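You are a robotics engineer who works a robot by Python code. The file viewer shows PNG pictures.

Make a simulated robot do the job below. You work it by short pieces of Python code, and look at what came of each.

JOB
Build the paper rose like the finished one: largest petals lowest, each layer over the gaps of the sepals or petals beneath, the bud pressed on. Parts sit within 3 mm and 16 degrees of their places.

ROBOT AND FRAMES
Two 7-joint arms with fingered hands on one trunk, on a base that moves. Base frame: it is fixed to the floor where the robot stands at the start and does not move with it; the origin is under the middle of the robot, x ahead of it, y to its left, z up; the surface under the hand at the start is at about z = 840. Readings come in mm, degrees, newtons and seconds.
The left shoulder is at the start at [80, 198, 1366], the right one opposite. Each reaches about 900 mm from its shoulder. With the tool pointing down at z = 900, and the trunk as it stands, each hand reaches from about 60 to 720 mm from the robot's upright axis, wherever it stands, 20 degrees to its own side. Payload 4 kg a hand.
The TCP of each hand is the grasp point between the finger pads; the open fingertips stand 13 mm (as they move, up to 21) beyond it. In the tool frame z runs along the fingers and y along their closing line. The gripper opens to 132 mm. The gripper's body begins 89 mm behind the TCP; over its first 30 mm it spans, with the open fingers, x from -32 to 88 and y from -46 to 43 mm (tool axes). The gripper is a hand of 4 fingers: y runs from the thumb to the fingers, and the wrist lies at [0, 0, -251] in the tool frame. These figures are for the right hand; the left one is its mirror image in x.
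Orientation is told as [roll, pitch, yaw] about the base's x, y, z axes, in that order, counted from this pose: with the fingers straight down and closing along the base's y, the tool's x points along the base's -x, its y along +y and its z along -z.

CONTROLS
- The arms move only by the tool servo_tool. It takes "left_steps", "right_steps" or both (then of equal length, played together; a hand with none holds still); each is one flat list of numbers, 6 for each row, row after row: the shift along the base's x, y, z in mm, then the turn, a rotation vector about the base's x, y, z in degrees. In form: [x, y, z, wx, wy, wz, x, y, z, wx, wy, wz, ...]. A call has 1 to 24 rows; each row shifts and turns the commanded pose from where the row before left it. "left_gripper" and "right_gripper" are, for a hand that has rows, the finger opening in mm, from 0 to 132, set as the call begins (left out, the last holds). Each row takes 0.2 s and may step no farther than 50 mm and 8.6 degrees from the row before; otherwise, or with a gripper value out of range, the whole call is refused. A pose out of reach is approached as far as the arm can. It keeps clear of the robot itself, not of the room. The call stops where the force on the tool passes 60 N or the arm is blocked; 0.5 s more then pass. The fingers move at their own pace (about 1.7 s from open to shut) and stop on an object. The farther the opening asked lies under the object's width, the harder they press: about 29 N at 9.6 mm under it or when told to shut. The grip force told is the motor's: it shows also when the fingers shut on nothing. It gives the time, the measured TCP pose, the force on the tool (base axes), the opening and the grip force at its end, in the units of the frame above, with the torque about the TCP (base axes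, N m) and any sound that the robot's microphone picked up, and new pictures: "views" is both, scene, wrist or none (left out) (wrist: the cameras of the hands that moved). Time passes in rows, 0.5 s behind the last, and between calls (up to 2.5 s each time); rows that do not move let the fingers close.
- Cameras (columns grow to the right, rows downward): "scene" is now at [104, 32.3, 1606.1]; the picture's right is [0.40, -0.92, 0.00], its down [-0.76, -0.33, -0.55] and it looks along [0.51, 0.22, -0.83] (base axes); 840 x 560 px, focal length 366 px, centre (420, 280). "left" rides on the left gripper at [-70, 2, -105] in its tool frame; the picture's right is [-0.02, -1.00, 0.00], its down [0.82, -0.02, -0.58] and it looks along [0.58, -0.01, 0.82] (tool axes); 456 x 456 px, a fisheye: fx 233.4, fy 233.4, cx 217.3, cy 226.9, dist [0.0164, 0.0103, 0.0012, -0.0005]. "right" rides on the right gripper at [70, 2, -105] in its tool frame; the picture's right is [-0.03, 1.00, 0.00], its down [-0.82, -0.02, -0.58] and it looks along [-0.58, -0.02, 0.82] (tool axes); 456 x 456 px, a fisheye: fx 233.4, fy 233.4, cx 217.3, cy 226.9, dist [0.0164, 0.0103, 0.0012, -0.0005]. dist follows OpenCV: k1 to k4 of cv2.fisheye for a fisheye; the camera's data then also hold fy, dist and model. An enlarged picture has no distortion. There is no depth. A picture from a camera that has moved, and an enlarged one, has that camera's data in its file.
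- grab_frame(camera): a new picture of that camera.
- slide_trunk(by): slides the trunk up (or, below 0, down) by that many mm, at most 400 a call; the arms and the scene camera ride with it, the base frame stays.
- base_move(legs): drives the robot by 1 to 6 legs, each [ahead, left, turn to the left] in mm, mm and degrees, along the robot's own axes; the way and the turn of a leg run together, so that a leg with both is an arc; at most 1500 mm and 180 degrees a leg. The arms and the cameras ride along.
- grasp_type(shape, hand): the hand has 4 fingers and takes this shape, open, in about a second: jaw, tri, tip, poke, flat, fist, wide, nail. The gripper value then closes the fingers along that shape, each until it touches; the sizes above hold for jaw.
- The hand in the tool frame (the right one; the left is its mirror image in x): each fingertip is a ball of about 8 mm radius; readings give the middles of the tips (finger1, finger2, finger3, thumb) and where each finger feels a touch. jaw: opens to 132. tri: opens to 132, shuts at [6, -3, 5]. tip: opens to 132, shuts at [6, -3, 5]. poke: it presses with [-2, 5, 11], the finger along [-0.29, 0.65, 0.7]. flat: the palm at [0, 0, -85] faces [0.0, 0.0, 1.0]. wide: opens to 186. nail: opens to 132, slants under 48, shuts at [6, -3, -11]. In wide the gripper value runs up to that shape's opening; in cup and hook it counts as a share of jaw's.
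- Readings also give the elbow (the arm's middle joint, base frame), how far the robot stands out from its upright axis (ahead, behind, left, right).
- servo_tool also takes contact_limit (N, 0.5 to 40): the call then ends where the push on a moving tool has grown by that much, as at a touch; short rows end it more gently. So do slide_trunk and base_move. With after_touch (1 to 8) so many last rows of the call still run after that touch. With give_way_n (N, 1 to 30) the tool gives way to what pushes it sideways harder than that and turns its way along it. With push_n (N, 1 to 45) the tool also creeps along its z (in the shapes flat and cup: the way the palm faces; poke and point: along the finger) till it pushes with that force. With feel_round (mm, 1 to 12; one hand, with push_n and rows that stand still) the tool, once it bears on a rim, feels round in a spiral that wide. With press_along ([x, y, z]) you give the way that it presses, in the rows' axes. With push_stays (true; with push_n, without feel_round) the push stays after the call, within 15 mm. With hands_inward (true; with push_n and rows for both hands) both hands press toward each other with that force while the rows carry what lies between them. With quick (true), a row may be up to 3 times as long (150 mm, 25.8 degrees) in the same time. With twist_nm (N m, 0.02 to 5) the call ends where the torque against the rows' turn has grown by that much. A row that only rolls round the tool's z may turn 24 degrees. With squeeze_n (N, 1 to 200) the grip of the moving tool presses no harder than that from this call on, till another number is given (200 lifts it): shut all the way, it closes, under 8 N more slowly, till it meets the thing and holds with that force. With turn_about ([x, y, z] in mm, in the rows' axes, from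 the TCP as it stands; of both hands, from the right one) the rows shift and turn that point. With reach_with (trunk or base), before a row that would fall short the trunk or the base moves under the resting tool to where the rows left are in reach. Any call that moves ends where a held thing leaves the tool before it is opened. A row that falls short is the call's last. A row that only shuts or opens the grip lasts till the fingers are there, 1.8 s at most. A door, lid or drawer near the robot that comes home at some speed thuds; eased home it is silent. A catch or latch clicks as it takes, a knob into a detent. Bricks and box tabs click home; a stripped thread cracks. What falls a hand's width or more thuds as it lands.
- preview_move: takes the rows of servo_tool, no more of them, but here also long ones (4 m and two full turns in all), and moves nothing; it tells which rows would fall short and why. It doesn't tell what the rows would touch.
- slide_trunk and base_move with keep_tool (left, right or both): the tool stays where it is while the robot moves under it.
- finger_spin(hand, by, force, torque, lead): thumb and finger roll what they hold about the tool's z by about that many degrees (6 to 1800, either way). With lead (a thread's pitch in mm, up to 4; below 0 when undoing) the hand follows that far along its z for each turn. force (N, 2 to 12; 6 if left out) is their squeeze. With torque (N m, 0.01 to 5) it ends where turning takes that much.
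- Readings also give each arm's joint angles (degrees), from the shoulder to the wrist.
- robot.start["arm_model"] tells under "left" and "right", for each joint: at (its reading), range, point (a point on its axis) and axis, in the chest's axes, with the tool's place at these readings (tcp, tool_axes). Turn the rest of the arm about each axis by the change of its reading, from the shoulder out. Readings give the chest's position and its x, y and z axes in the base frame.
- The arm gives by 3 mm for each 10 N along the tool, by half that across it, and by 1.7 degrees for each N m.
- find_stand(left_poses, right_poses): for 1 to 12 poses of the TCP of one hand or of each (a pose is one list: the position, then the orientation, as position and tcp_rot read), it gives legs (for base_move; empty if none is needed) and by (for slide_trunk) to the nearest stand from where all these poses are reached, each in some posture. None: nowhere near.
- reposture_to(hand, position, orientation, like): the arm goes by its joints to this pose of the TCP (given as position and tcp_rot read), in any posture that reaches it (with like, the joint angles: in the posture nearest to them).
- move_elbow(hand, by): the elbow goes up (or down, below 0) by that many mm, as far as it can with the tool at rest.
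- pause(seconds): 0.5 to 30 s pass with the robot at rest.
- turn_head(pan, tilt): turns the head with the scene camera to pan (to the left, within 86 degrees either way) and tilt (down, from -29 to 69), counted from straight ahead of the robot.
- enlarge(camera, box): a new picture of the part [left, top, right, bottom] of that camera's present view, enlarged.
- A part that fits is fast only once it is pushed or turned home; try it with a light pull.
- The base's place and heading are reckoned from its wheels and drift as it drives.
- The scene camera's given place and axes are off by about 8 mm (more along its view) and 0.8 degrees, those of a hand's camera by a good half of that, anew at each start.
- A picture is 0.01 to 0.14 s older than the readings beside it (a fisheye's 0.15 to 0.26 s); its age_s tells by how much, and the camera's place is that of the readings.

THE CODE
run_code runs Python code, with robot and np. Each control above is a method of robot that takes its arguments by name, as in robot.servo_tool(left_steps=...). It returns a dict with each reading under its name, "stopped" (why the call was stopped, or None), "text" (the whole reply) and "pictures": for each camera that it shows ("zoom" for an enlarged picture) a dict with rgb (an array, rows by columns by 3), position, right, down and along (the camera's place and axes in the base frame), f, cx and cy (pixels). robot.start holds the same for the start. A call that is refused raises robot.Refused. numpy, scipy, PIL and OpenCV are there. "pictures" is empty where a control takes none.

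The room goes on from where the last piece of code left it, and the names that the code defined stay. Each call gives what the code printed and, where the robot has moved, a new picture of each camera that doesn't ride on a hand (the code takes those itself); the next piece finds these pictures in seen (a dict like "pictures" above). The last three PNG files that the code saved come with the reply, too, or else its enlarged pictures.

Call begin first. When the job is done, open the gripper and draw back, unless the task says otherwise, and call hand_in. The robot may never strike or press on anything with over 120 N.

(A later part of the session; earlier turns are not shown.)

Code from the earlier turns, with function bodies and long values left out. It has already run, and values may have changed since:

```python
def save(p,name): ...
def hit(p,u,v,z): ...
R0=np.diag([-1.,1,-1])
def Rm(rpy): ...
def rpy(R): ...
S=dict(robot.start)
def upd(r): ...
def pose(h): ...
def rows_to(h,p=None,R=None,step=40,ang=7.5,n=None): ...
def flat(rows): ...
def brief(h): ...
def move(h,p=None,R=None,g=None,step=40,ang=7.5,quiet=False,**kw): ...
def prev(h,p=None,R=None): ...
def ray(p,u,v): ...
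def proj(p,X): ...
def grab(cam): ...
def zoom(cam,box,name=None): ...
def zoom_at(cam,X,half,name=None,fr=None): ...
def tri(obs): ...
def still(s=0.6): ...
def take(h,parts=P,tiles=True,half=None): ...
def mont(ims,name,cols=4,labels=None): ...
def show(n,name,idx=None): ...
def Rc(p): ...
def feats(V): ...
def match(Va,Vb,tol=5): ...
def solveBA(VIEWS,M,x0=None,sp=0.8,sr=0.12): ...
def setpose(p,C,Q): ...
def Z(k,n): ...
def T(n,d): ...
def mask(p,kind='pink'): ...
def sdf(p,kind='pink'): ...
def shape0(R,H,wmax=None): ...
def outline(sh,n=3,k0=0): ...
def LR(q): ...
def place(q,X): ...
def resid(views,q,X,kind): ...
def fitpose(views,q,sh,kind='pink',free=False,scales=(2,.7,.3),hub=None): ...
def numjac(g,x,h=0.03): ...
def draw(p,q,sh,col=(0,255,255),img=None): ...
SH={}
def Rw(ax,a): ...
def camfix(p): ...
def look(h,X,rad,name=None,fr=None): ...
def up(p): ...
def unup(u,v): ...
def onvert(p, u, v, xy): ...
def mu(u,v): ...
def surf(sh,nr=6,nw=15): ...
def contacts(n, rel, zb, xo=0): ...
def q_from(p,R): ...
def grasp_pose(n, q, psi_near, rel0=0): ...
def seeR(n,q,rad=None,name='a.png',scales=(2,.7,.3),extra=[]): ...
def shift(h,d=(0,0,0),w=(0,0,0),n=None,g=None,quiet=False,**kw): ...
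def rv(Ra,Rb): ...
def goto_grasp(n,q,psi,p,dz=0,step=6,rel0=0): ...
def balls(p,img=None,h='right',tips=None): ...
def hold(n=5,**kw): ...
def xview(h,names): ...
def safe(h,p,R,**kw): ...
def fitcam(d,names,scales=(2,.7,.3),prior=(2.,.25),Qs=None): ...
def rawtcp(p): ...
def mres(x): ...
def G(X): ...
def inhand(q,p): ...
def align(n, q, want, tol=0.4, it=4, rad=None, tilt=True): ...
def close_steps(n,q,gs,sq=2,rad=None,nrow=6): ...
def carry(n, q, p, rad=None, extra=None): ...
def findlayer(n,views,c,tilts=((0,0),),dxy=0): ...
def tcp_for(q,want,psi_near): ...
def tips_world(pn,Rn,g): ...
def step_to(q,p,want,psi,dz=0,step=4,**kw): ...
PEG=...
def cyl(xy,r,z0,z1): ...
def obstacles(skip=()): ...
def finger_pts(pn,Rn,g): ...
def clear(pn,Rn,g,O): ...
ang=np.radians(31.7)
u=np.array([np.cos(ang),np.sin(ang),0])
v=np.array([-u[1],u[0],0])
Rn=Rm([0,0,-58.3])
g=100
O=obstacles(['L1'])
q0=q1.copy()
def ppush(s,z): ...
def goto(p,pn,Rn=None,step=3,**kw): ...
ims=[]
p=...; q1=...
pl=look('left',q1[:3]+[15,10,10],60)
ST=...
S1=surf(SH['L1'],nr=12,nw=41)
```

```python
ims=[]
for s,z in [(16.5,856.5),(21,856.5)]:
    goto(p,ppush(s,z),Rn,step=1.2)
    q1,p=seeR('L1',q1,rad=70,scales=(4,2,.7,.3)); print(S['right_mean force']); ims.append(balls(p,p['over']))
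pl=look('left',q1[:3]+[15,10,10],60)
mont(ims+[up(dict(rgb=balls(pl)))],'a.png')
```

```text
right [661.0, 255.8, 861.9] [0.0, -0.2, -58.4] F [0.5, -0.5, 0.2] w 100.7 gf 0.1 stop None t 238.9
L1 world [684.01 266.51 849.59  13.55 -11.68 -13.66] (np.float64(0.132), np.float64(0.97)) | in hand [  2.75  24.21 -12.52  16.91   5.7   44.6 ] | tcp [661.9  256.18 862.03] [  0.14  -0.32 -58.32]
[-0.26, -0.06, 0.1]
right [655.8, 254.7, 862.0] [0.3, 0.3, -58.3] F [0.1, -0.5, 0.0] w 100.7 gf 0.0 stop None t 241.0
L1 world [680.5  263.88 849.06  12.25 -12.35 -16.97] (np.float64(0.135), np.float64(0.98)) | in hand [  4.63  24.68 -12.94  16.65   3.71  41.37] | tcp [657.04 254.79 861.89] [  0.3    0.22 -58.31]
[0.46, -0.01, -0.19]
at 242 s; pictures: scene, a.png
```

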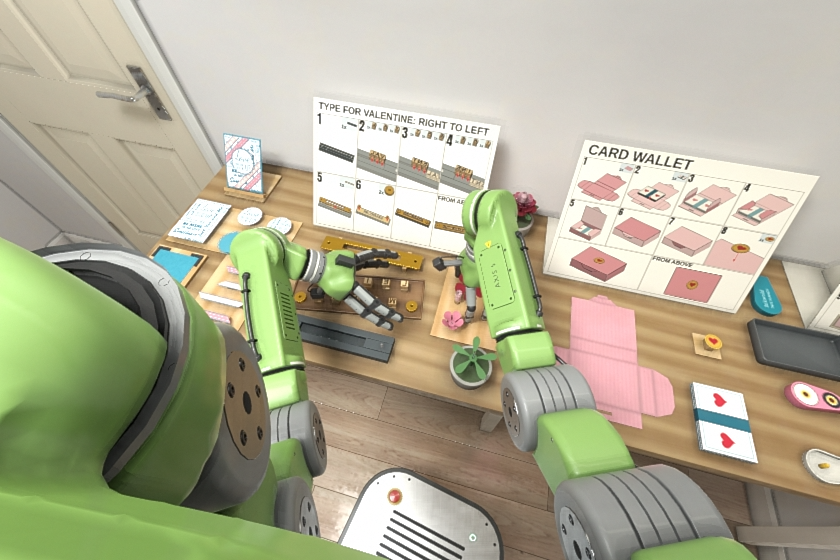

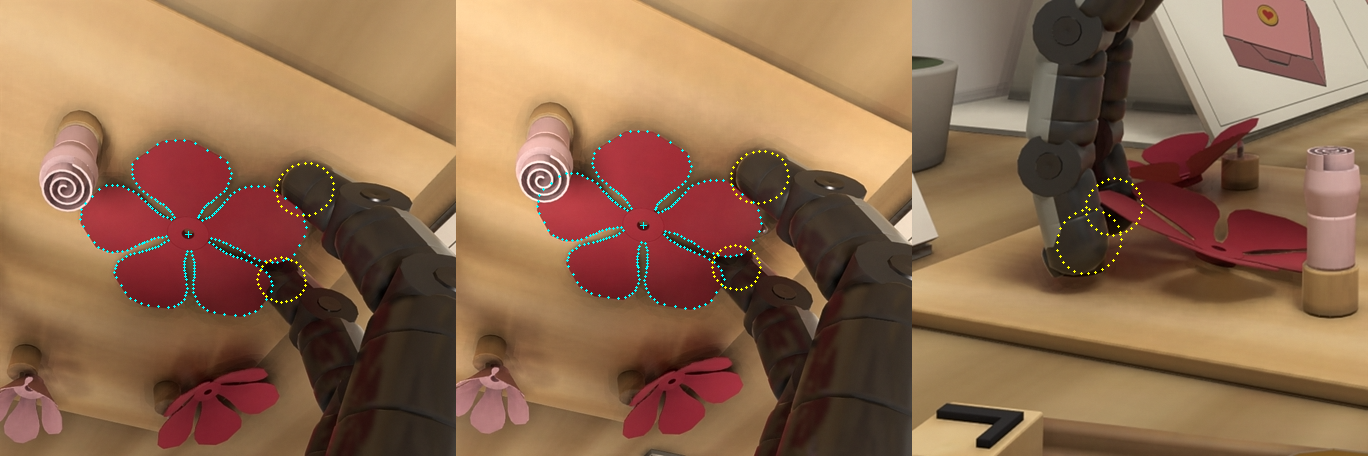

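```python
goto(p,ppush(26.5,856.5),Rn,step=1.2)
q1,p=seeR('L1',q1,rad=70,scales=(4,2,.7,.3)); ims=[balls(p,p['over'])]
shift('right',u*8+[0,0,1],n=10)
q1,p=seeR('L1',np.r_[q1[:2],847.5,0,0,q1[5]],rad=70,scales=(4,2,.7,.3)); ims.append(balls(p,p['over']))
shift('right',u*2+[0,0,50],n=8)
q1,p=seeR('L1',q1,rad=60,scales=(4,2,.7,.3)); ims.append(p['over'])
pl=look('left',q1[:3]+[0,0,5],50)
mont(ims+[up(pl)],'a.png')
O=obstacles(['L1'])
for k in range(-6,8):
    ps=q1[5]+18+36*k
    if -75<ps<130:
        sgn=1 if k%2==0 else -1
        Rk=Rm([0,0,ps]); pn=np.array([q1[0],q1[1],859.6])+Rk@np.array([0,3.3*sgn,0]); print(round(ps,1),sgn,clear(pn,Rk,68,O),clear(pn,Rk,59,O))
```

```text
right [651.3, 252.4, 859.7] [-0.5, -0.2, -58.3] F [-0.3, 0.2, 0.2] w 100.7 gf 0.0 stop None t 242.8
L1 world [676.51 261.32 848.55  10.76 -13.03 -21.52] (np.float64(0.13), np.float64(0.97)) | in hand [  5.88  26.07 -11.3   17.17   2.49  36.79] | tcp [651.29 252.71 860.03] [ -0.44  -0.18 -58.32]
right [658.7, 256.3, 862.8] [-0.3, -0.3, -58.4] F [-0.5, -0.4, 0.3] w 100.7 gf 0.0 stop None t 245.7
L1 world [677.37 261.55 848.23   1.99  -2.55 -24.55] (np.float64(0.108), np.float64(0.99)) | in hand [  5.63  18.31 -14.26   3.62   0.63  33.8 ] | tcp [658.88 256.86 862.59] [ -0.4   -0.28 -58.36]
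right [660.4, 256.4, 913.2] [-0.3, -0.2, -58.4] F [1.3, 0.0, 0.7] w 100.7 gf 0.0 stop None t 248.4
L1 world [677.38 261.7  848.34   1.91  -2.58 -24.59] (np.float64(0.108), np.float64(1.0)) | in hand [  4.53  17.58 -64.09   3.59   0.59  33.81] | tcp [660.23 256.88 912.53] [ -0.4   -0.31 -58.41]
-42.6 -1 (-2.2, 'pegL1') (-1.7, 'pegL1')
-6.6 1 (3.7, 'pegL1') (0.3, 'pegL1')
29.4 -1 (-3.4, 'bud') (-4.2, 'bud')
65.4 1 (0.1, 'bud') (-0.4, 'bud')
101.4 -1 (-7.3, 'bud') (-7.9, 'bud')
at 249 s; pictures: scene, a.png
```

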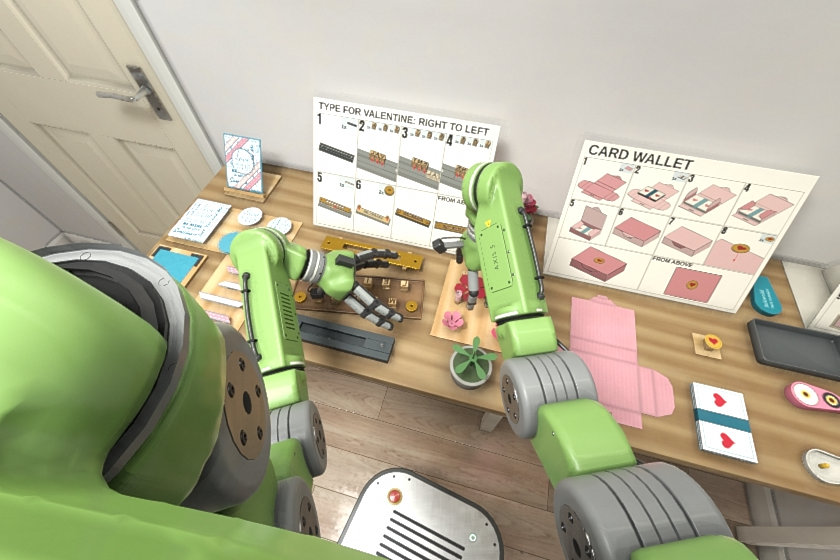

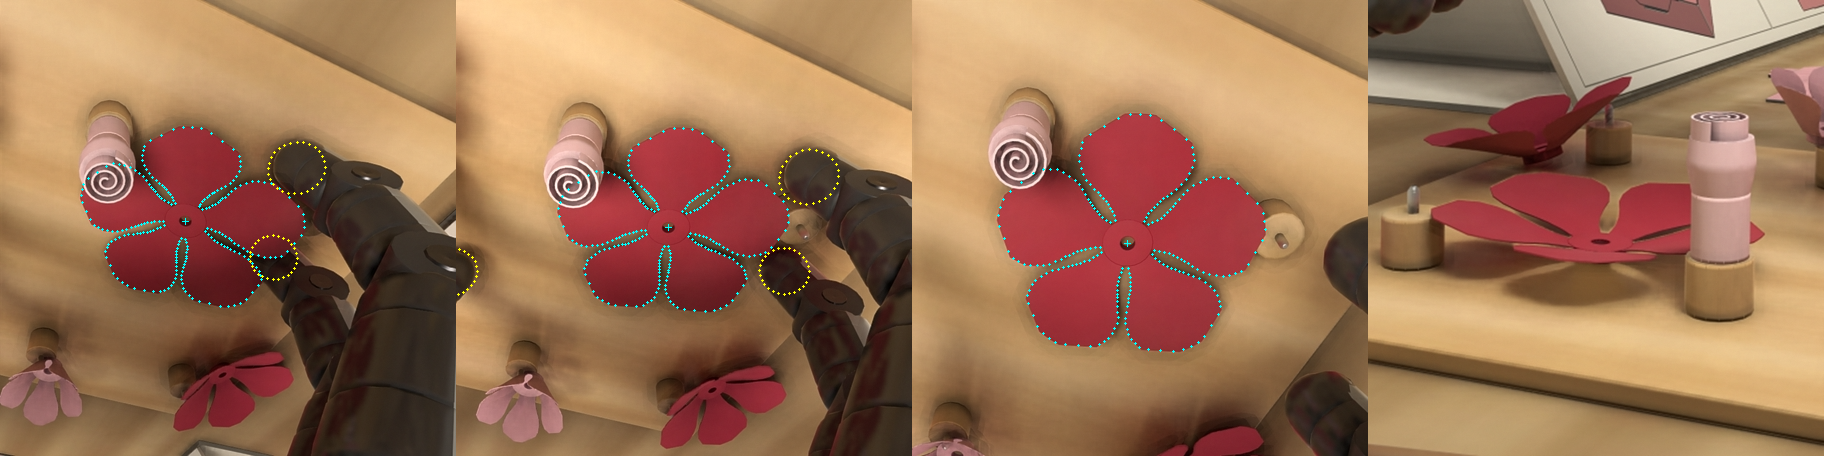

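```python
q0=q1.copy(); q0[2]=847.7
d=PEG['L1']-q0[:2]; ang=np.arctan2(d[1],d[0]); print(np.degrees(ang),np.linalg.norm(d))
u=np.array([np.cos(ang),np.sin(ang),0]); v=np.array([-u[1],u[0],0]); Rn=Rm([0,0,np.degrees(ang)-90]); g=76
def ppush(s,z): return np.array([q0[0],q0[1],z+5])+u*(42-46-s)
for s in (0,5,10): print(clear(ppush(s,855),Rn,g,O))
hold(5,right_gripper=g)
goto(p,ppush(0,872),Rn,step=6)
q1,p=seeR('L1',q1,rad=62)
goto(p,ppush(0,855.3),Rn,step=2)
q1,p=seeR('L1',q1,rad=62); print(S['right_mean force']); ims=[balls(p,p['over'])]
for s in (5,9):
    goto(p,ppush(s,855),Rn,step=1)
    q1,p=seeR('L1',q1,rad=62,scales=(4,2,.7,.3)); print(S['right_mean force']); ims.append(balls(p,p['over']))
pl=look('left',q1[:3]+[0,0,8],60)
mont(ims+[up(dict(rgb=balls(pl)))],'a.png')
```

```text
39.66075439358844 41.708603640154024
(3.0, 'pegL1')
(3.2, 'pegL1')
(4.1, 'pegL1')
right [673.7, 259.1, 875.7] [0.3, 0.1, -50.2] F [0.9, 0.9, 0.4] w 76.6 gf 0.1 stop None t 253.1
L1 world [676.86 262.49 848.93   2.01  -2.5  -24.54] (np.float64(0.108), np.float64(0.99)) | in hand [ -0.55   3.78 -27.3    3.08  -0.19  25.8 ] | tcp [674.3  259.56 876.22] [  0.13   0.14 -50.34]
right [673.6, 257.7, 860.7] [0.1, 0.1, -50.3] F [0.5, -0.1, -0.5] w 76.6 gf 0.0 stop None t 255.5
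L1 world [676.42 262.25 848.51   1.95  -2.6  -24.49] (np.float64(0.11), np.float64(0.99)) | in hand [ -1.45   4.35 -12.64   3.16  -0.28  25.82] | tcp [674.   258.32 861.14] [  0.09   0.13 -50.3 ]
[-0.06, 0.4, 0.02]
right [670.7, 256.1, 859.2] [0.1, 0.1, -50.3] F [0.3, 0.6, 0.1] w 76.6 gf 0.0 stop None t 257.3
L1 world [677.3  261.93 847.73   2.06  -2.62 -24.72] (np.float64(0.107), np.float64(0.99)) | in hand [ -0.14   8.6  -11.29   3.25  -0.25  25.6 ] | tcp [670.78 256.3  859.  ] [  0.08   0.16 -50.32]
[0.21, 0.15, -0.12]
right [666.8, 252.7, 860.1] [-0.1, -0.3, -50.3] F [-0.3, 0.7, 0.1] w 77.1 gf 0.0 stop None t 259.3
L1 world [677.2  260.06 848.51   4.55  -3.18 -27.17] (np.float64(0.109), np.float64(0.97)) | in hand [  0.96  12.33 -11.34   5.44   1.77  23.15] | tcp [667.07 252.99 859.86] [ -0.09  -0.3  -50.34]
[-0.03, 0.26, -0.26]
at 260 s; pictures: scene, a.png
```

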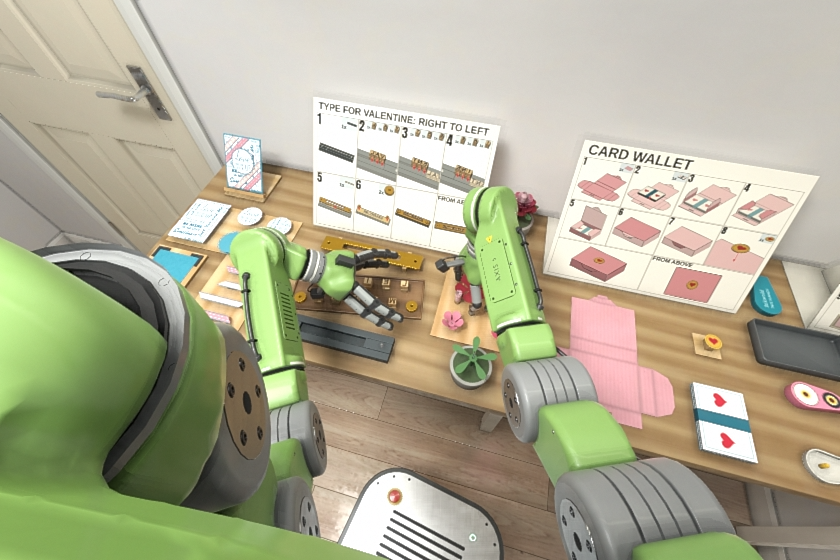

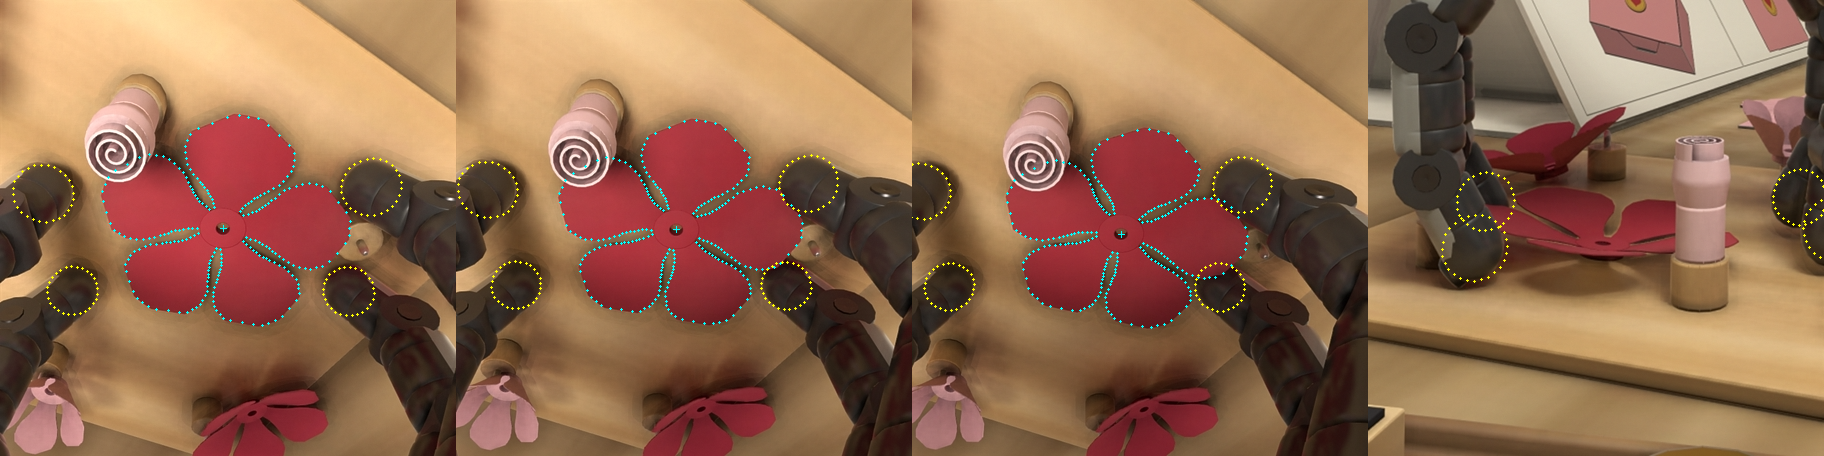

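```python
ims=[]
goto(p,ppush(14.5,855.5),Rn,step=0.8)
q1,p=seeR('L1',q1,rad=62,scales=(4,2,.7,.3)); print(S['right_mean force']); ims.append(balls(p,p['over']))
shift('right',u*7,n=8)
q1,p=seeR('L1',np.r_[q1[:2],847.5,0,0,q1[5]],rad=62,scales=(4,2,.7,.3)); print(S['right_mean force']); ims.append(balls(p,p['over']))
pl=look('left',q1[:3]+[0,0,8],60)
mont(ims+[up(dict(rgb=balls(pl)))],'a.png')
```

```text
right [662.2, 250.4, 859.3] [0.0, 0.1, -50.3] F [0.3, 0.2, 0.8] w 77.1 gf 0.0 stop None t 261.6
L1 world [675.68 259.39 849.02   9.58 -12.62 -27.51] (np.float64(0.137), np.float64(0.94)) | in hand [  0.99  16.4  -10.98  15.88  -0.85  22.8 ] | tcp [662.45 249.66 860.01] [ -0.05   0.16 -50.29]
[-0.09, -0.21, 0.04]
right [669.1, 255.8, 861.7] [0.0, 0.2, -50.3] F [0.5, -0.3, -0.4] w 77.1 gf 0.1 stop None t 264.2
L1 world [677.55 260.49 848.32   1.69  -2.38 -27.6 ] (np.float64(0.108), np.float64(0.99)) | in hand [  1.71   9.38 -13.1    2.97  -0.4   22.69] | tcp [669.28 255.78 861.44] [ -0.06   0.18 -50.28]
[-0.3, 0.28, -0.13]
at 265 s; pictures: scene, a.png
```

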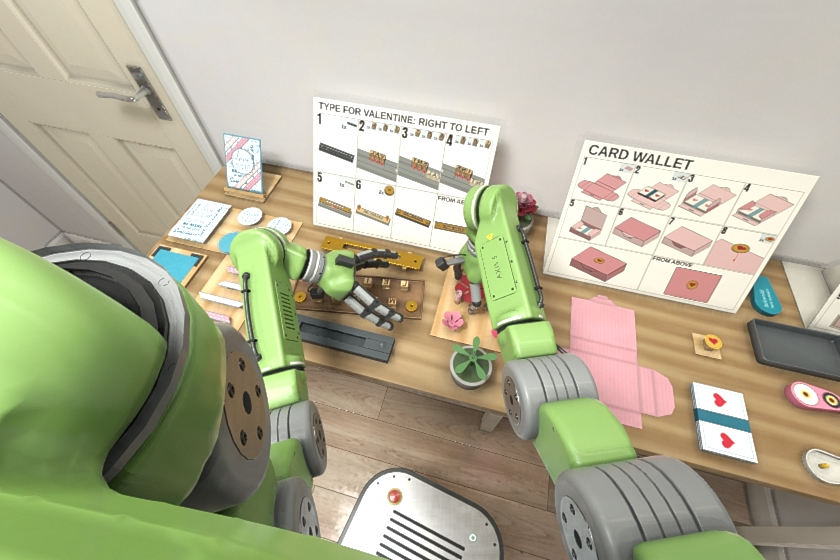

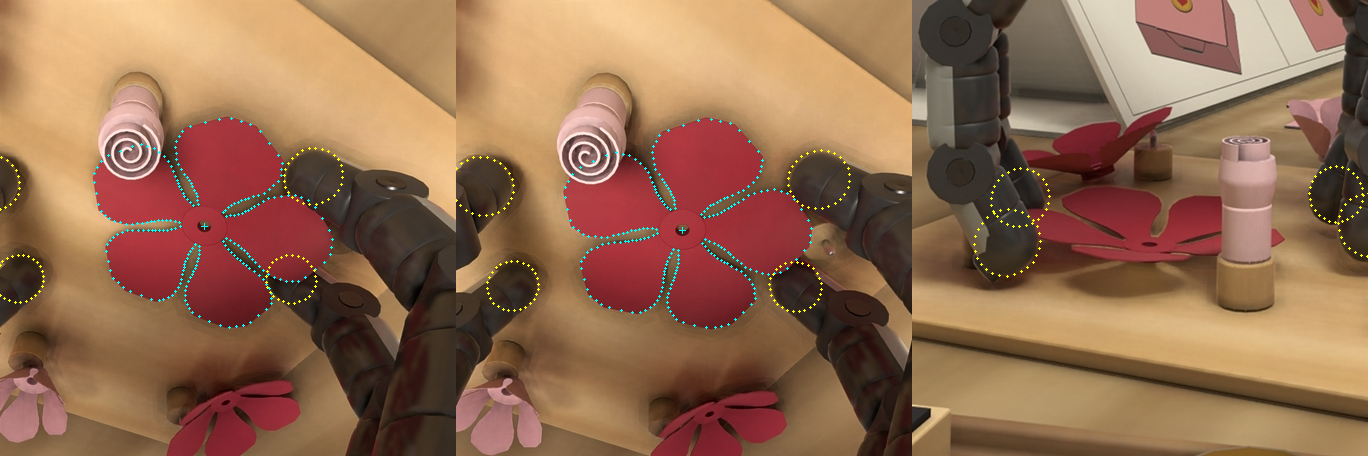

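```python
def align2(n,q,xy,zw,yaw,tiltw=(0,0),tol=0.45,it=5,rad=None,gain=0.9):
    # hand keeps world tilt tiltw; layer hub at in-hand (x,y), hub zw below TCP in world z, in-hand yaw
    for i in range(it+1):
        q,p=seeR(n,q,rad=rad); pt,Rt=p['tcpm']; ih=inhand(q,p)
        dy=(ih[5]-yaw+36)%72-36
        ps=q_from(pt,Rt@R0)[5]+dy
        Rn=LR([0,0,0,*tiltw,ps])@R0
        pn=q[:3]-Rn@R0@np.array([xy[0],xy[1],zw])
        d=pn-pt; wv=rv(Rn,Rt)
        if (abs(d).max()<tol and abs(wv).max()<0.7) or i==it: break
        shift('right',d*gain,wv,n=max(2,int(np.ceil(np.linalg.norm(d)/2)),int(np.ceil(np.linalg.norm(wv)/2))),quiet=True)
    print('left over',d.round(2),wv.round(2),'F',S['right_mean force'])
    return q,p
q1,p=align2('L1',q1,(0,3),-12.6,18,rad=60,it=2)
hold(5,right_gripper=67)
q1,p=align2('L1',q1,(0,2.8),-11.4,18,rad=60,it=4)
still(1.5); print(S['right_mean force'],S['right_fingertips'],S.get('right_touch'))
pl=look('left',q1[:3]+[0,0,8],60)
mont([balls(p,p['over']),up(dict(rgb=balls(pl)))],'a.png')
```

```text
L1 world [677.51 260.56 848.41   1.75  -2.46 -27.59] (np.float64(0.107), np.float64(0.98)) | in hand [  1.63   9.41 -13.01   3.07  -0.4   22.7 ] | tcp [669.28 255.78 861.44] [ -0.06   0.18 -50.28]
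L1 world [676.78 260.27 848.64   1.66  -2.39 -27.58] (np.float64(0.105), np.float64(1.0)) | in hand [  0.31   4.11 -12.23   2.86  -0.44  18.13] | tcp [673.61 257.63 860.87] [  0.01  -0.03 -45.71]
L1 world [677.5  260.48 847.62   1.71  -2.3  -27.57] (np.float64(0.104), np.float64(0.99)) | in hand [ -0.06   3.24 -12.35   2.87  -0.38  18.18] | tcp [675.23 258.18 859.98] [ -0.03   0.   -45.75]
left over [0.13 0.2  0.25] [ 0.02 -0.02  0.18] F [0.08, 0.12, -0.05]
L1 world [677.47 260.46 847.86   1.75  -2.32 -27.6 ] (np.float64(0.091), np.float64(0.99)) | in hand [ -0.14   3.26 -12.12   2.91  -0.37  18.15] | tcp [675.24 258.08 859.98] [ -0.03   0.   -45.75]
L1 world [677.03 260.97 847.88   1.79  -2.32 -27.59] (np.float64(0.11), np.float64(1.0)) | in hand [ -0.72   3.08 -11.25   2.96  -0.37  17.66] | tcp [675.35 258.3  859.13] [ -0.05   0.01 -45.26]
L1 world [677.45 260.06 848.22   1.75  -2.27 -27.67] (np.float64(0.109), np.float64(0.98)) | in hand [ -0.4    2.58 -11.34   2.93  -0.3   18.12] | tcp [675.9  257.99 859.56] [ -0.09  -0.02 -45.78]
left over [-0.45  0.12  0.06] [ 0.08 -0.05  0.12] F [-0.3, 0.29, -0.14]
[-0.14, 0.21, 0.1] [[18.2, 40.9, 6.0], [-17.7, 41.3, 5.7], [-18.0, -40.6, 5.2], [18.1, -42.5, 5.5]] [[18.3, 43.5, 15.0], None, None, None]
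at 274 s; pictures: scene, a.png
```

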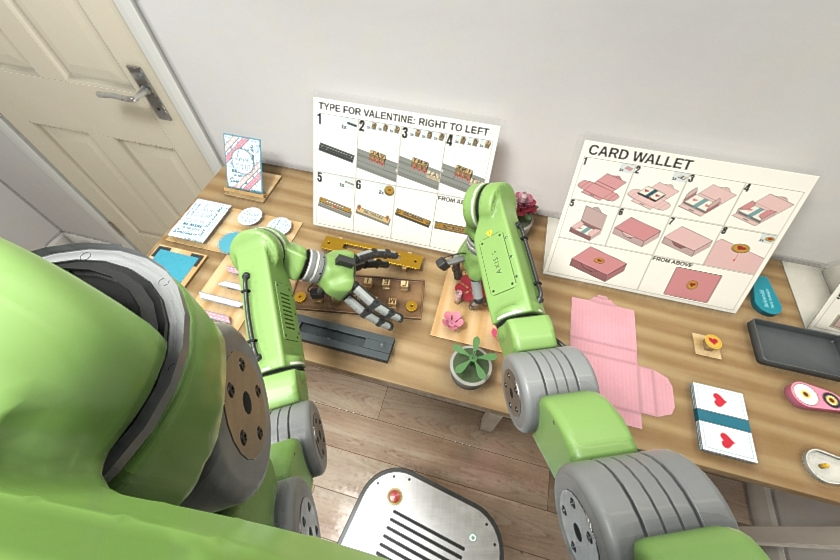

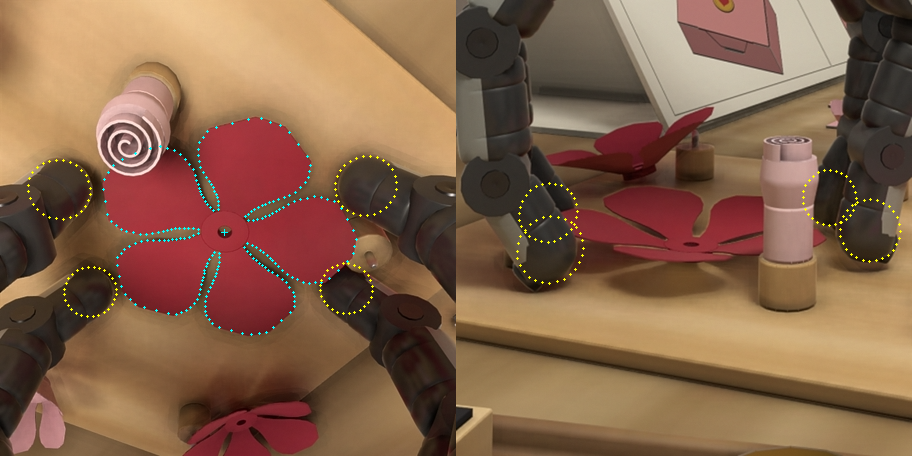

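```python
def upd(r):
    for k in ('right_touch','left_touch'): S.pop(k,None)
    for k,v_ in r.items():
        if k not in('pictures','text'): S[k]=v_
    return r
q1,p,ims=close_steps('L1',q1,(54,),rad=60,sq=2,nrow=8)
for i in range(2):
    still(1.5); q1,p=seeR('L1',q1,rad=60); print(S['t'],S['right_grip_width'],S['right_grip_force'],S['right_mean force'],S.get('right_touch'))
pl=look('left',q1[:3]+[0,0,8],60)
mont(ims+[balls(p,p['over']),up(pl)],'a.png')
```

```text
g 54 53.1 0.2 [0.45, 0.07, -0.18] [[17.3, 35.5, 5.7], [-18.5, 35.2, 5.6], [-18.5, -35.2, 5.5], [17.9, -34.2, 5.4]] None
L1 world [681.18 262.7  849.94  10.96 -12.18 -26.81] (np.float64(0.139), np.float64(0.95)) | in hand [ 0.13  7.03 -9.91 16.45 -0.62 18.97] | tcp [676.05 257.9  859.86] [ -0.08  -0.02 -45.79]
L1 world [681.19 262.66 849.89  10.82 -11.77 -26.89] (np.float64(0.133), np.float64(0.95)) | in hand [ 0.17  7.02 -9.95 16.07 -0.43 18.89] | tcp [676.05 257.9  859.86] [ -0.08  -0.02 -45.79]
278.4 53.1 0.1 [-0.03, 0.01, 0.66] [[18.7, 35.4, 15.4], None, None, None]
L1 world [681.19 262.7  849.94  10.95 -11.85 -26.85] (np.float64(0.145), np.float64(0.94)) | in hand [ 0.14  7.04 -9.91 16.21 -0.4  18.93] | tcp [676.05 257.9  859.86] [ -0.08  -0.02 -45.79]
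280.5 53.1 0.1 [0.17, -0.09, 0.3] [[17.9, 35.0, 15.1], None, None, None]
at 281 s; pictures: scene, a.png
```

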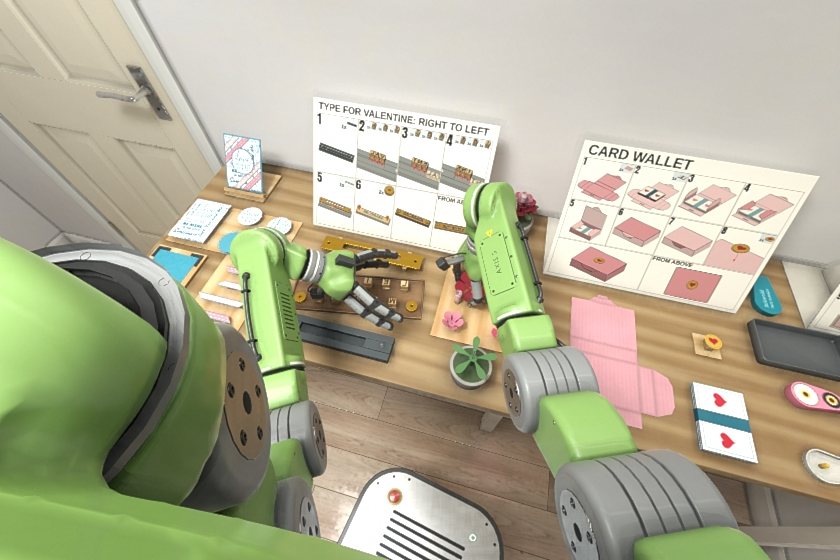

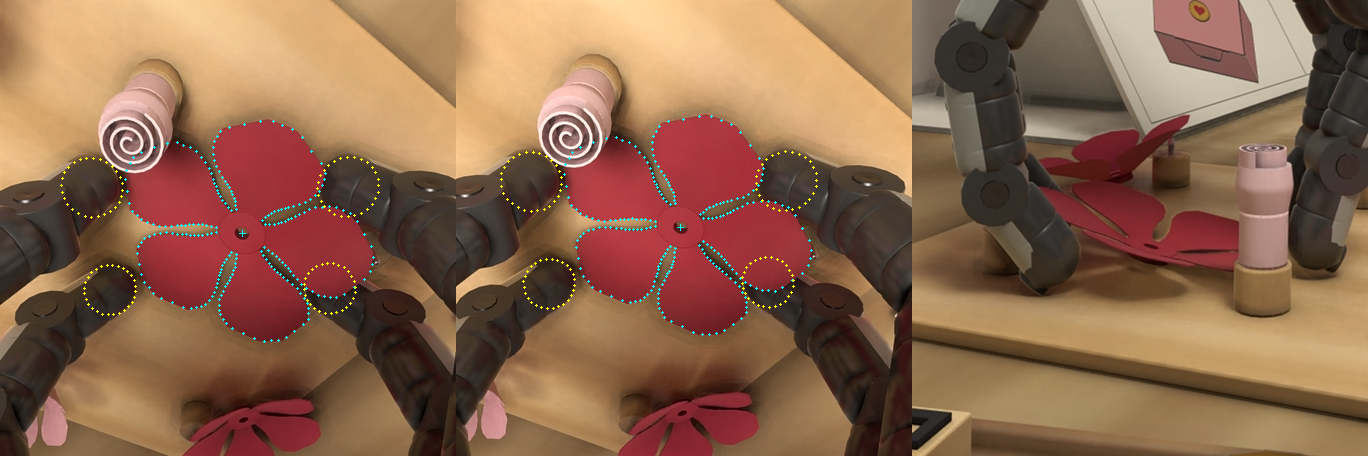

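```python
hold(5,right_gripper=62)
hold(5,right_gripper=72)
q1,p=seeR('L1',np.r_[q1[:2],848,2,-2,q1[5]],rad=60,scales=(4,2,.7,.3)); print(S['right_mean force'])
pl=look('left',q1[:3]+[0,0,8],60)
mont([balls(p,p['over']),up(pl)],'a.png')
```

```text
L1 world [681.7  262.84 848.99   5.47  -8.04 -26.69] (np.float64(0.112), np.float64(0.98)) | in hand [  0.35   7.57 -10.76   9.67  -1.67  19.09] | tcp [676.04 257.83 859.76] [ -0.1   -0.03 -45.79]
[0.13, -0.07, 0.3]
at 284 s; pictures: scene, a.png
```

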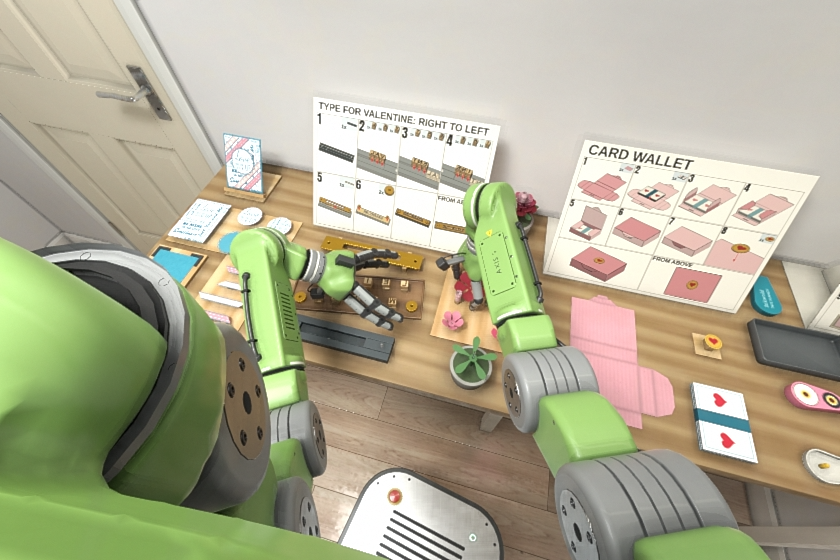

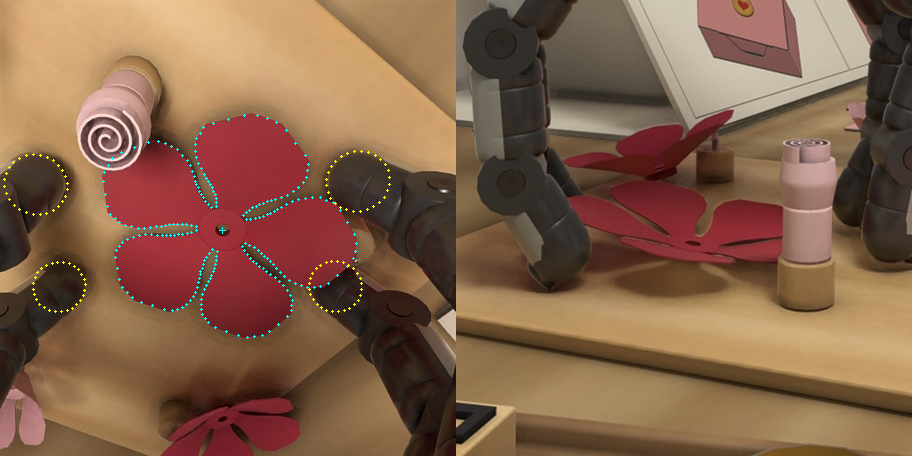

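```python
def vcontact_z(q):
    # height of the two shoulder contacts of the petal that points along u
    k=np.round((np.degrees(ang)-q[5])/72); X=np.array([[27.7,13.3,4.4],[27.7,-13.3,4.4]])@Rw('z',72*k).T
    return place(q,X)[:,2].mean()
shift('right',[0,0,4.5],n=3,g=78)
ims=[]
for i in range(8):
    q1,p=seeR('L1',q1,rad=60,scales=(4,2,.7,.3)); pt,Rt=p['tcpm']; ih=inhand(q1,p)
    rp=np.linalg.norm(PEG['L1']-q1[:2]); vd=47-ih[1]; print('  peg r',rp.round(1),'V dist',vd.round(1),'V z rel ball',(vcontact_z(q1)-(pt[2]-5.3)).round(1),S['right_mean force'])
    if i%2: ims.append(balls(p,p['over']))
    if rp>49: break
    yh=Rt[:,1]; xh=-Rt[:,0]
    dz=vcontact_z(q1)+2.0-(pt[2]-5.3)
    if dz<-1.5 and vd<36.5:
        shift('right',yh*2,n=2,quiet=True); shift('right',[0,0,dz],n=3,quiet=True); continue
    adv=min(3+max(0,vd-34.4),6)
    shift('right',-yh*adv+xh*ih[0]*0.5+[0,0,dz],n=int(adv/0.8)+1,quiet=True)
mont(ims,'a.png')
```

```text
right [674.5, 258.0, 864.1] [-0.1, 0.0, -45.7] F [0.2, -0.4, 0.1] w 77.3 gf 0.2 stop None t 285.0
L1 world [681.85 263.65 849.02   5.54  -8.05 -26.6 ] (np.float64(0.115), np.float64(0.99)) | in hand [  1.2    8.72 -15.2    9.71  -1.66  19.12] | tcp [674.79 258.44 864.23] [ -0.09   0.   -45.72]
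  peg r 37.0 V dist 38.3 V z rel ball -1.0 [-0.25, 0.04, -0.18]
L1 world [680.75 263.74 848.43   5.19  -7.77 -27.13] (np.float64(0.136), np.float64(0.98)) | in hand [ -0.33  13.12 -16.64   9.3   -1.69  18.59] | tcp [671.61 254.37 865.1 ] [ -0.11  -0.01 -45.73]
  peg r 37.8 V dist 33.9 V z rel ball -2.6 [0.2, 0.27, 0.14]
L1 world [678.76 262.12 848.63   2.18  -3.02 -27.25] (np.float64(0.129), np.float64(0.96)) | in hand [  0.05  14.12 -16.36   3.84  -0.56  18.48] | tcp [668.66 252.33 865.02] [ -0.16   0.01 -45.74]
  peg r 40.4 V dist 32.9 V z rel ball -4.9 [-0.01, 0.14, 0.5]
L1 world [679.18 261.2  848.2    1.95  -2.92 -27.41] (np.float64(0.13), np.float64(0.98)) | in hand [  0.55  11.55 -12.27   3.55  -0.68  18.34] | tcp [670.54 253.54 860.49] [ -0.09   0.04 -45.76]
  peg r 40.7 V dist 35.4 V z rel ball -0.9 [0.14, -0.31, 0.17]
L1 world [676.98 259.47 848.3    1.42  -2.03 -27.68] (np.float64(0.135), np.float64(0.96)) | in hand [ -0.07  13.21 -14.3    2.54  -0.41  18.06] | tcp [667.59 250.22 862.62] [ -0.1    0.01 -45.73]
  peg r 43.5 V dist 33.8 V z rel ball -3.4 [0.19, -0.21, 0.33]
L1 world [673.4  256.   847.66   0.05   0.01 -27.02] (np.float64(0.133), np.float64(0.96)) | in hand [  0.03  12.29 -12.02   0.15   0.02  18.7 ] | tcp [664.61 247.45 859.71] [ -0.13   0.02 -45.72]
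  peg r 48.4 V dist 34.7 V z rel ball -2.3 [0.03, -0.11, -0.01]
L1 world [671.78 254.53 847.79   0.1    0.02 -28.4 ] (np.float64(0.122), np.float64(0.95)) | in hand [ -0.14  12.35 -11.57   0.22   0.06  17.36] | tcp [663.06 245.83 859.4 ] [ -0.16   0.03 -45.76]
  peg r 50.6 V dist 34.7 V z rel ball -1.9 [-0.22, 0.09, -0.32]
at 297 s; pictures: scene, a.png
```

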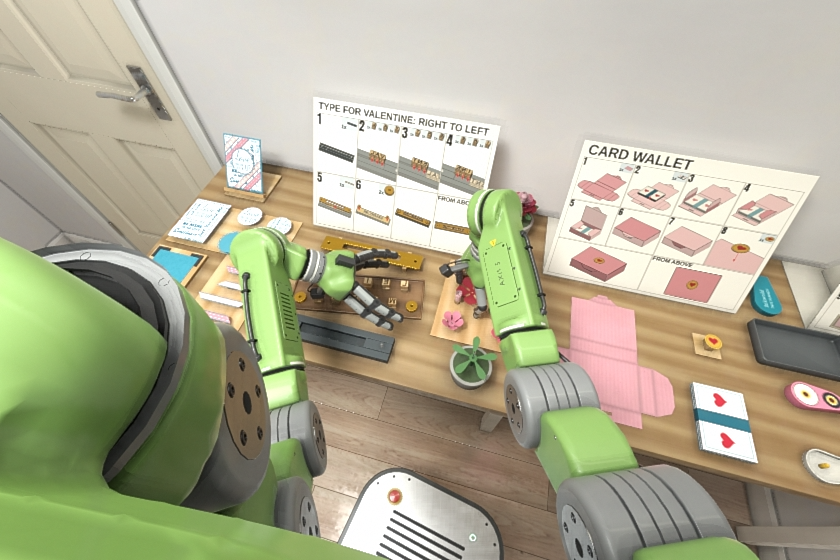

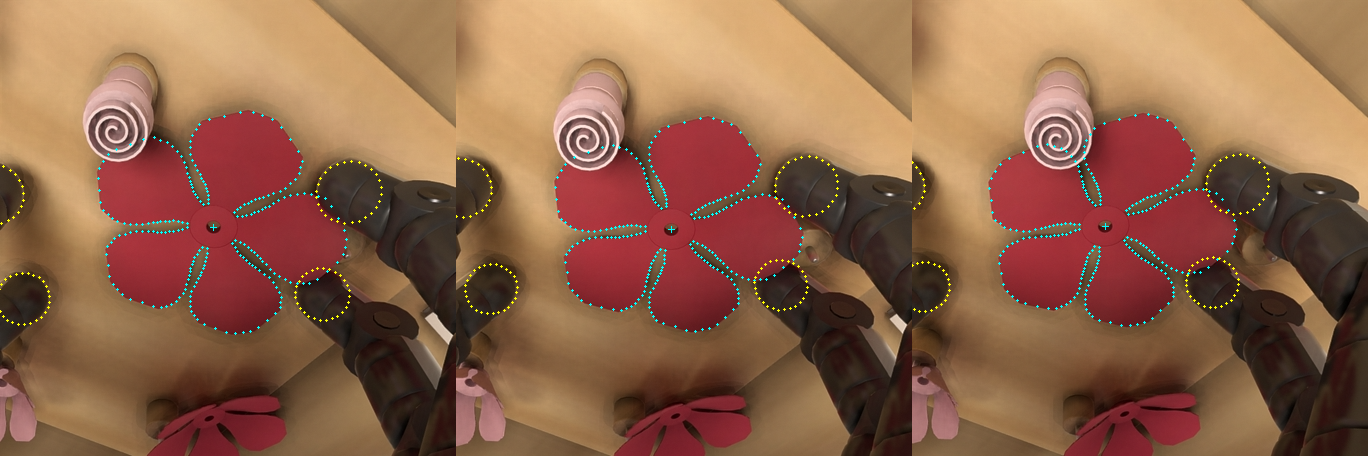

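```python
pt,Rt=p['tcpm']
shift('right',Rt[:,1]*8,n=6,quiet=True)
hold(5,right_gripper=67)
xh=-Rt[:,0]; tw=-0.7*xh[:2]   # corner side (-y) a little higher
q1,p=align2('L1',q1,(0,3.6),-11.8,18,tiltw=tw,rad=60,it=4,tol=0.35)
q1,p,ims=close_steps('L1',q1,(62,58.9),rad=60,sq=1.5,nrow=6)
mont(ims,'a.png')
```

```text
L1 world [673.12 255.14 847.64   0.33  -0.14 -28.3 ] (np.float64(0.123), np.float64(0.98)) | in hand [ -1.02   5.06 -12.73   0.43   0.13  17.46] | tcp [670.23 250.89 860.38] [ -0.1    0.   -45.75]
L1 world [672.68 255.11 848.45   0.38   0.12 -28.2 ] (np.float64(0.105), np.float64(0.98)) | in hand [  0.54   3.43 -11.8    0.87   0.22  17.97] | tcp [669.95 253.21 860.29] [ -0.69   0.14 -46.16]
L1 world [671.71 254.45 847.85   0.24   0.01 -28.2 ] (np.float64(0.108), np.float64(0.99)) | in hand [  0.47   4.02 -11.52   0.75   0.11  17.92] | tcp [668.59 252.08 859.41] [ -0.59   0.07 -46.12]
L1 world [672.32 254.49 848.23   0.42  -0.05 -28.19] (np.float64(0.119), np.float64(0.98)) | in hand [ -0.03   3.49 -11.45   0.85   0.56  17.89] | tcp [669.87 252.16 859.72] [ -0.52  -0.3  -46.08]
L1 world [672.71 255.34 848.01   0.35  -0.05 -28.34] (np.float64(0.111), np.float64(0.98)) | in hand [  0.05   4.01 -12.1    1.35   0.29  18.37] | tcp [669.92 252.79 860.18] [ -1.07  -0.07 -46.71]
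left over [ 0.29  0.16 -0.33] [ 0.3  -0.23  0.37] F [0.15, -0.21, 0.58]
g 62 61.8 0.0 [-0.09, 0.08, 0.35] [[18.1, 39.5, 4.8], [-18.2, 39.0, 5.5], [-17.9, -38.6, 4.4], [18.4, -38.9, 5.3]] None
L1 world [672.64 255.32 848.09   0.28   0.21 -28.39] (np.float64(0.118), np.float64(0.96)) | in hand [  0.05   3.83 -12.02   1.12   0.42  18.31] | tcp [669.97 252.89 860.18] [ -1.08  -0.07 -46.7 ]
g 58.9 58.9 0.0 [-0.17, 0.1, 0.07] [[17.4, 38.3, 4.8], [-18.5, 38.3, 4.6], [-17.9, -37.9, 4.5], [17.7, -36.2, 5.1]] None
L1 world [672.3  255.28 848.26   0.36   0.12 -28.3 ] (np.float64(0.118), np.float64(0.96)) | in hand [ -0.16   3.57 -11.81   1.24   0.41  18.4 ] | tcp [669.97 252.88 860.13] [ -1.08  -0.07 -46.7 ]
at 311 s; pictures: scene, a.png
```

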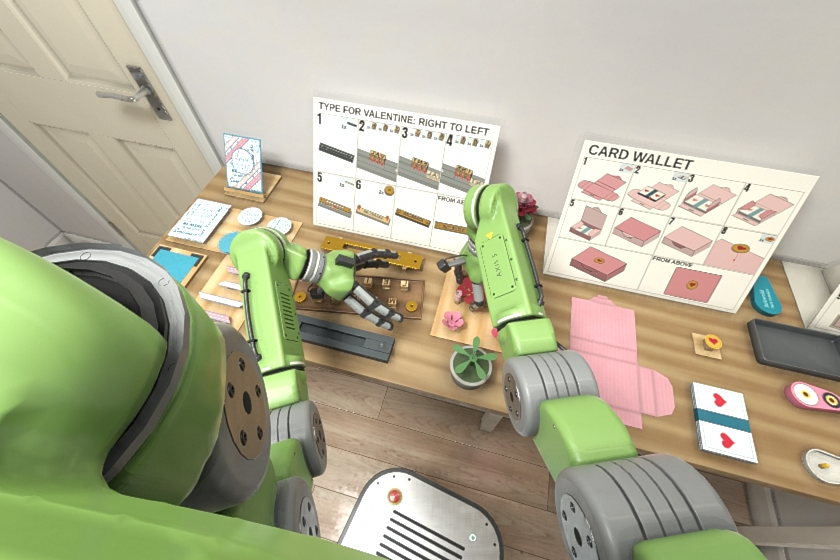

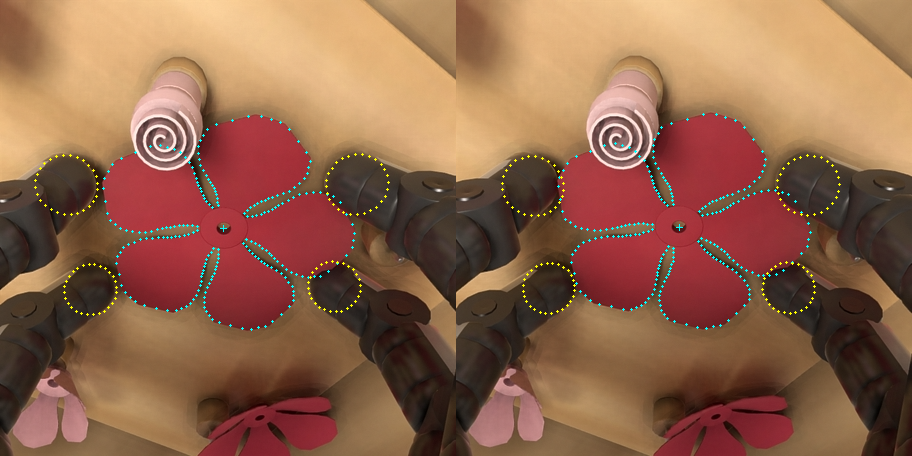

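```python
q1,p,ims=close_steps('L1',q1,(57.4,),rad=60,sq=1.5,nrow=8)
still(1.5); q1,p=seeR('L1',q1,rad=60); print(S['t'],S['right_grip_width'],S['right_grip_force'],S['right_mean force'],S.get('right_touch'))
mont(ims+[balls(p,p['over'])],'a.png')
```

```text
g 57.4 58.5 0.0 [0.25, 0.01, 0.38] [[17.4, 38.3, 4.8], [-18.0, 36.6, 4.7], [-17.9, -36.7, 5.3], [17.7, -36.2, 5.1]] None
L1 world [672.26 255.27 848.16   0.45   0.16 -28.23] (np.float64(0.127), np.float64(0.95)) | in hand [ -0.18   3.54 -11.9    1.27   0.51  18.48] | tcp [669.97 252.88 860.13] [ -1.08  -0.07 -46.7 ]
L1 world [672.26 255.26 848.15   0.45   0.19 -28.22] (np.float64(0.117), np.float64(0.95)) | in hand [ -0.18   3.53 -11.92   1.25   0.54  18.49] | tcp [669.97 252.88 860.13] [ -1.08  -0.07 -46.7 ]
315.0 58.5 0.0 [0.02, -0.31, -0.02] None
at 315 s; pictures: scene, a.png
```

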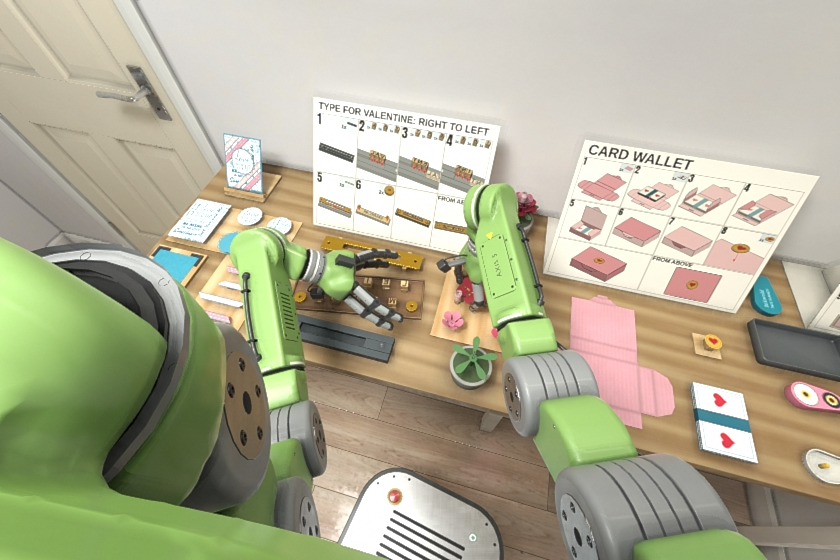

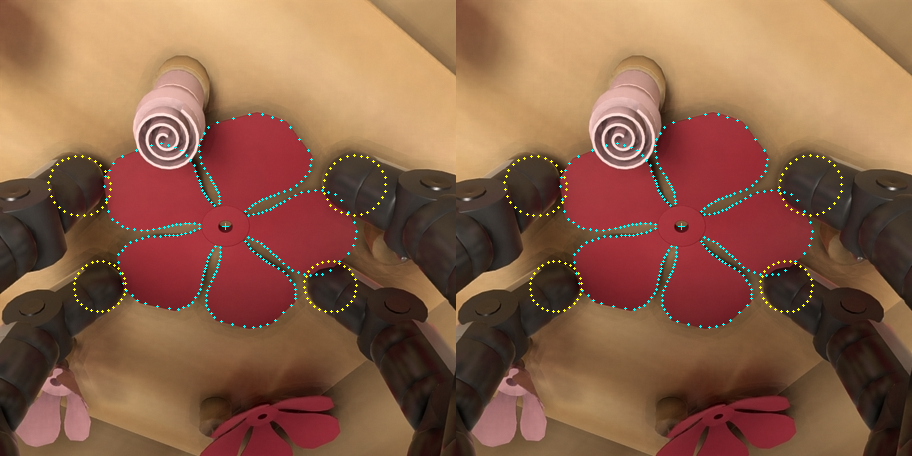

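```python
ims=[]
for g in (56.2,55.0):
    q1,p,im=close_steps('L1',q1,(g,),rad=60,sq=1.5,nrow=8); ims+=im
    if S['right_grip_force']>0.45 or abs(q1[3:5]).max()>3: break
still(1.5); q1,p=seeR('L1',q1,rad=60); print(S['t'],S['right_grip_width'],S['right_grip_force'],S['right_mean force'],S.get('right_touch'))
mont(ims+[balls(p,p['over'])],'a.png')
```

```text
g 56.2 56.8 1.4 [-0.02, 0.0, 0.44] [[17.4, 37.0, 5.1], [-18.2, 36.1, 4.8], [-18.1, -36.2, 5.0], [18.4, -37.3, 6.4]] [[13.7, 32.2, 7.1], [-12.3, 31.9, 7.2], [-20.4, -28.8, 7.2], [18.6, -30.0, 6.7]]
L1 world [672.36 255.34 848.14   0.39   0.26 -28.1 ] (np.float64(0.121), np.float64(0.94)) | in hand [ -0.16   3.66 -12.02   1.17   0.54  18.6 ] | tcp [669.97 252.88 860.23] [ -1.08  -0.07 -46.7 ]
L1 world [672.36 255.37 848.14   0.4    0.23 -28.09] (np.float64(0.119), np.float64(0.96)) | in hand [ -0.18   3.67 -12.02   1.19   0.53  18.62] | tcp [669.97 252.88 860.23] [ -1.08  -0.07 -46.7 ]
319.5 56.8 0.7 [0.12, 0.34, 0.34] [[13.2, 32.4, 7.0], [-13.0, 32.2, 6.6], [-20.2, -28.5, 6.7], [18.7, -30.2, 7.1]]
at 320 s; pictures: scene, a.png
```

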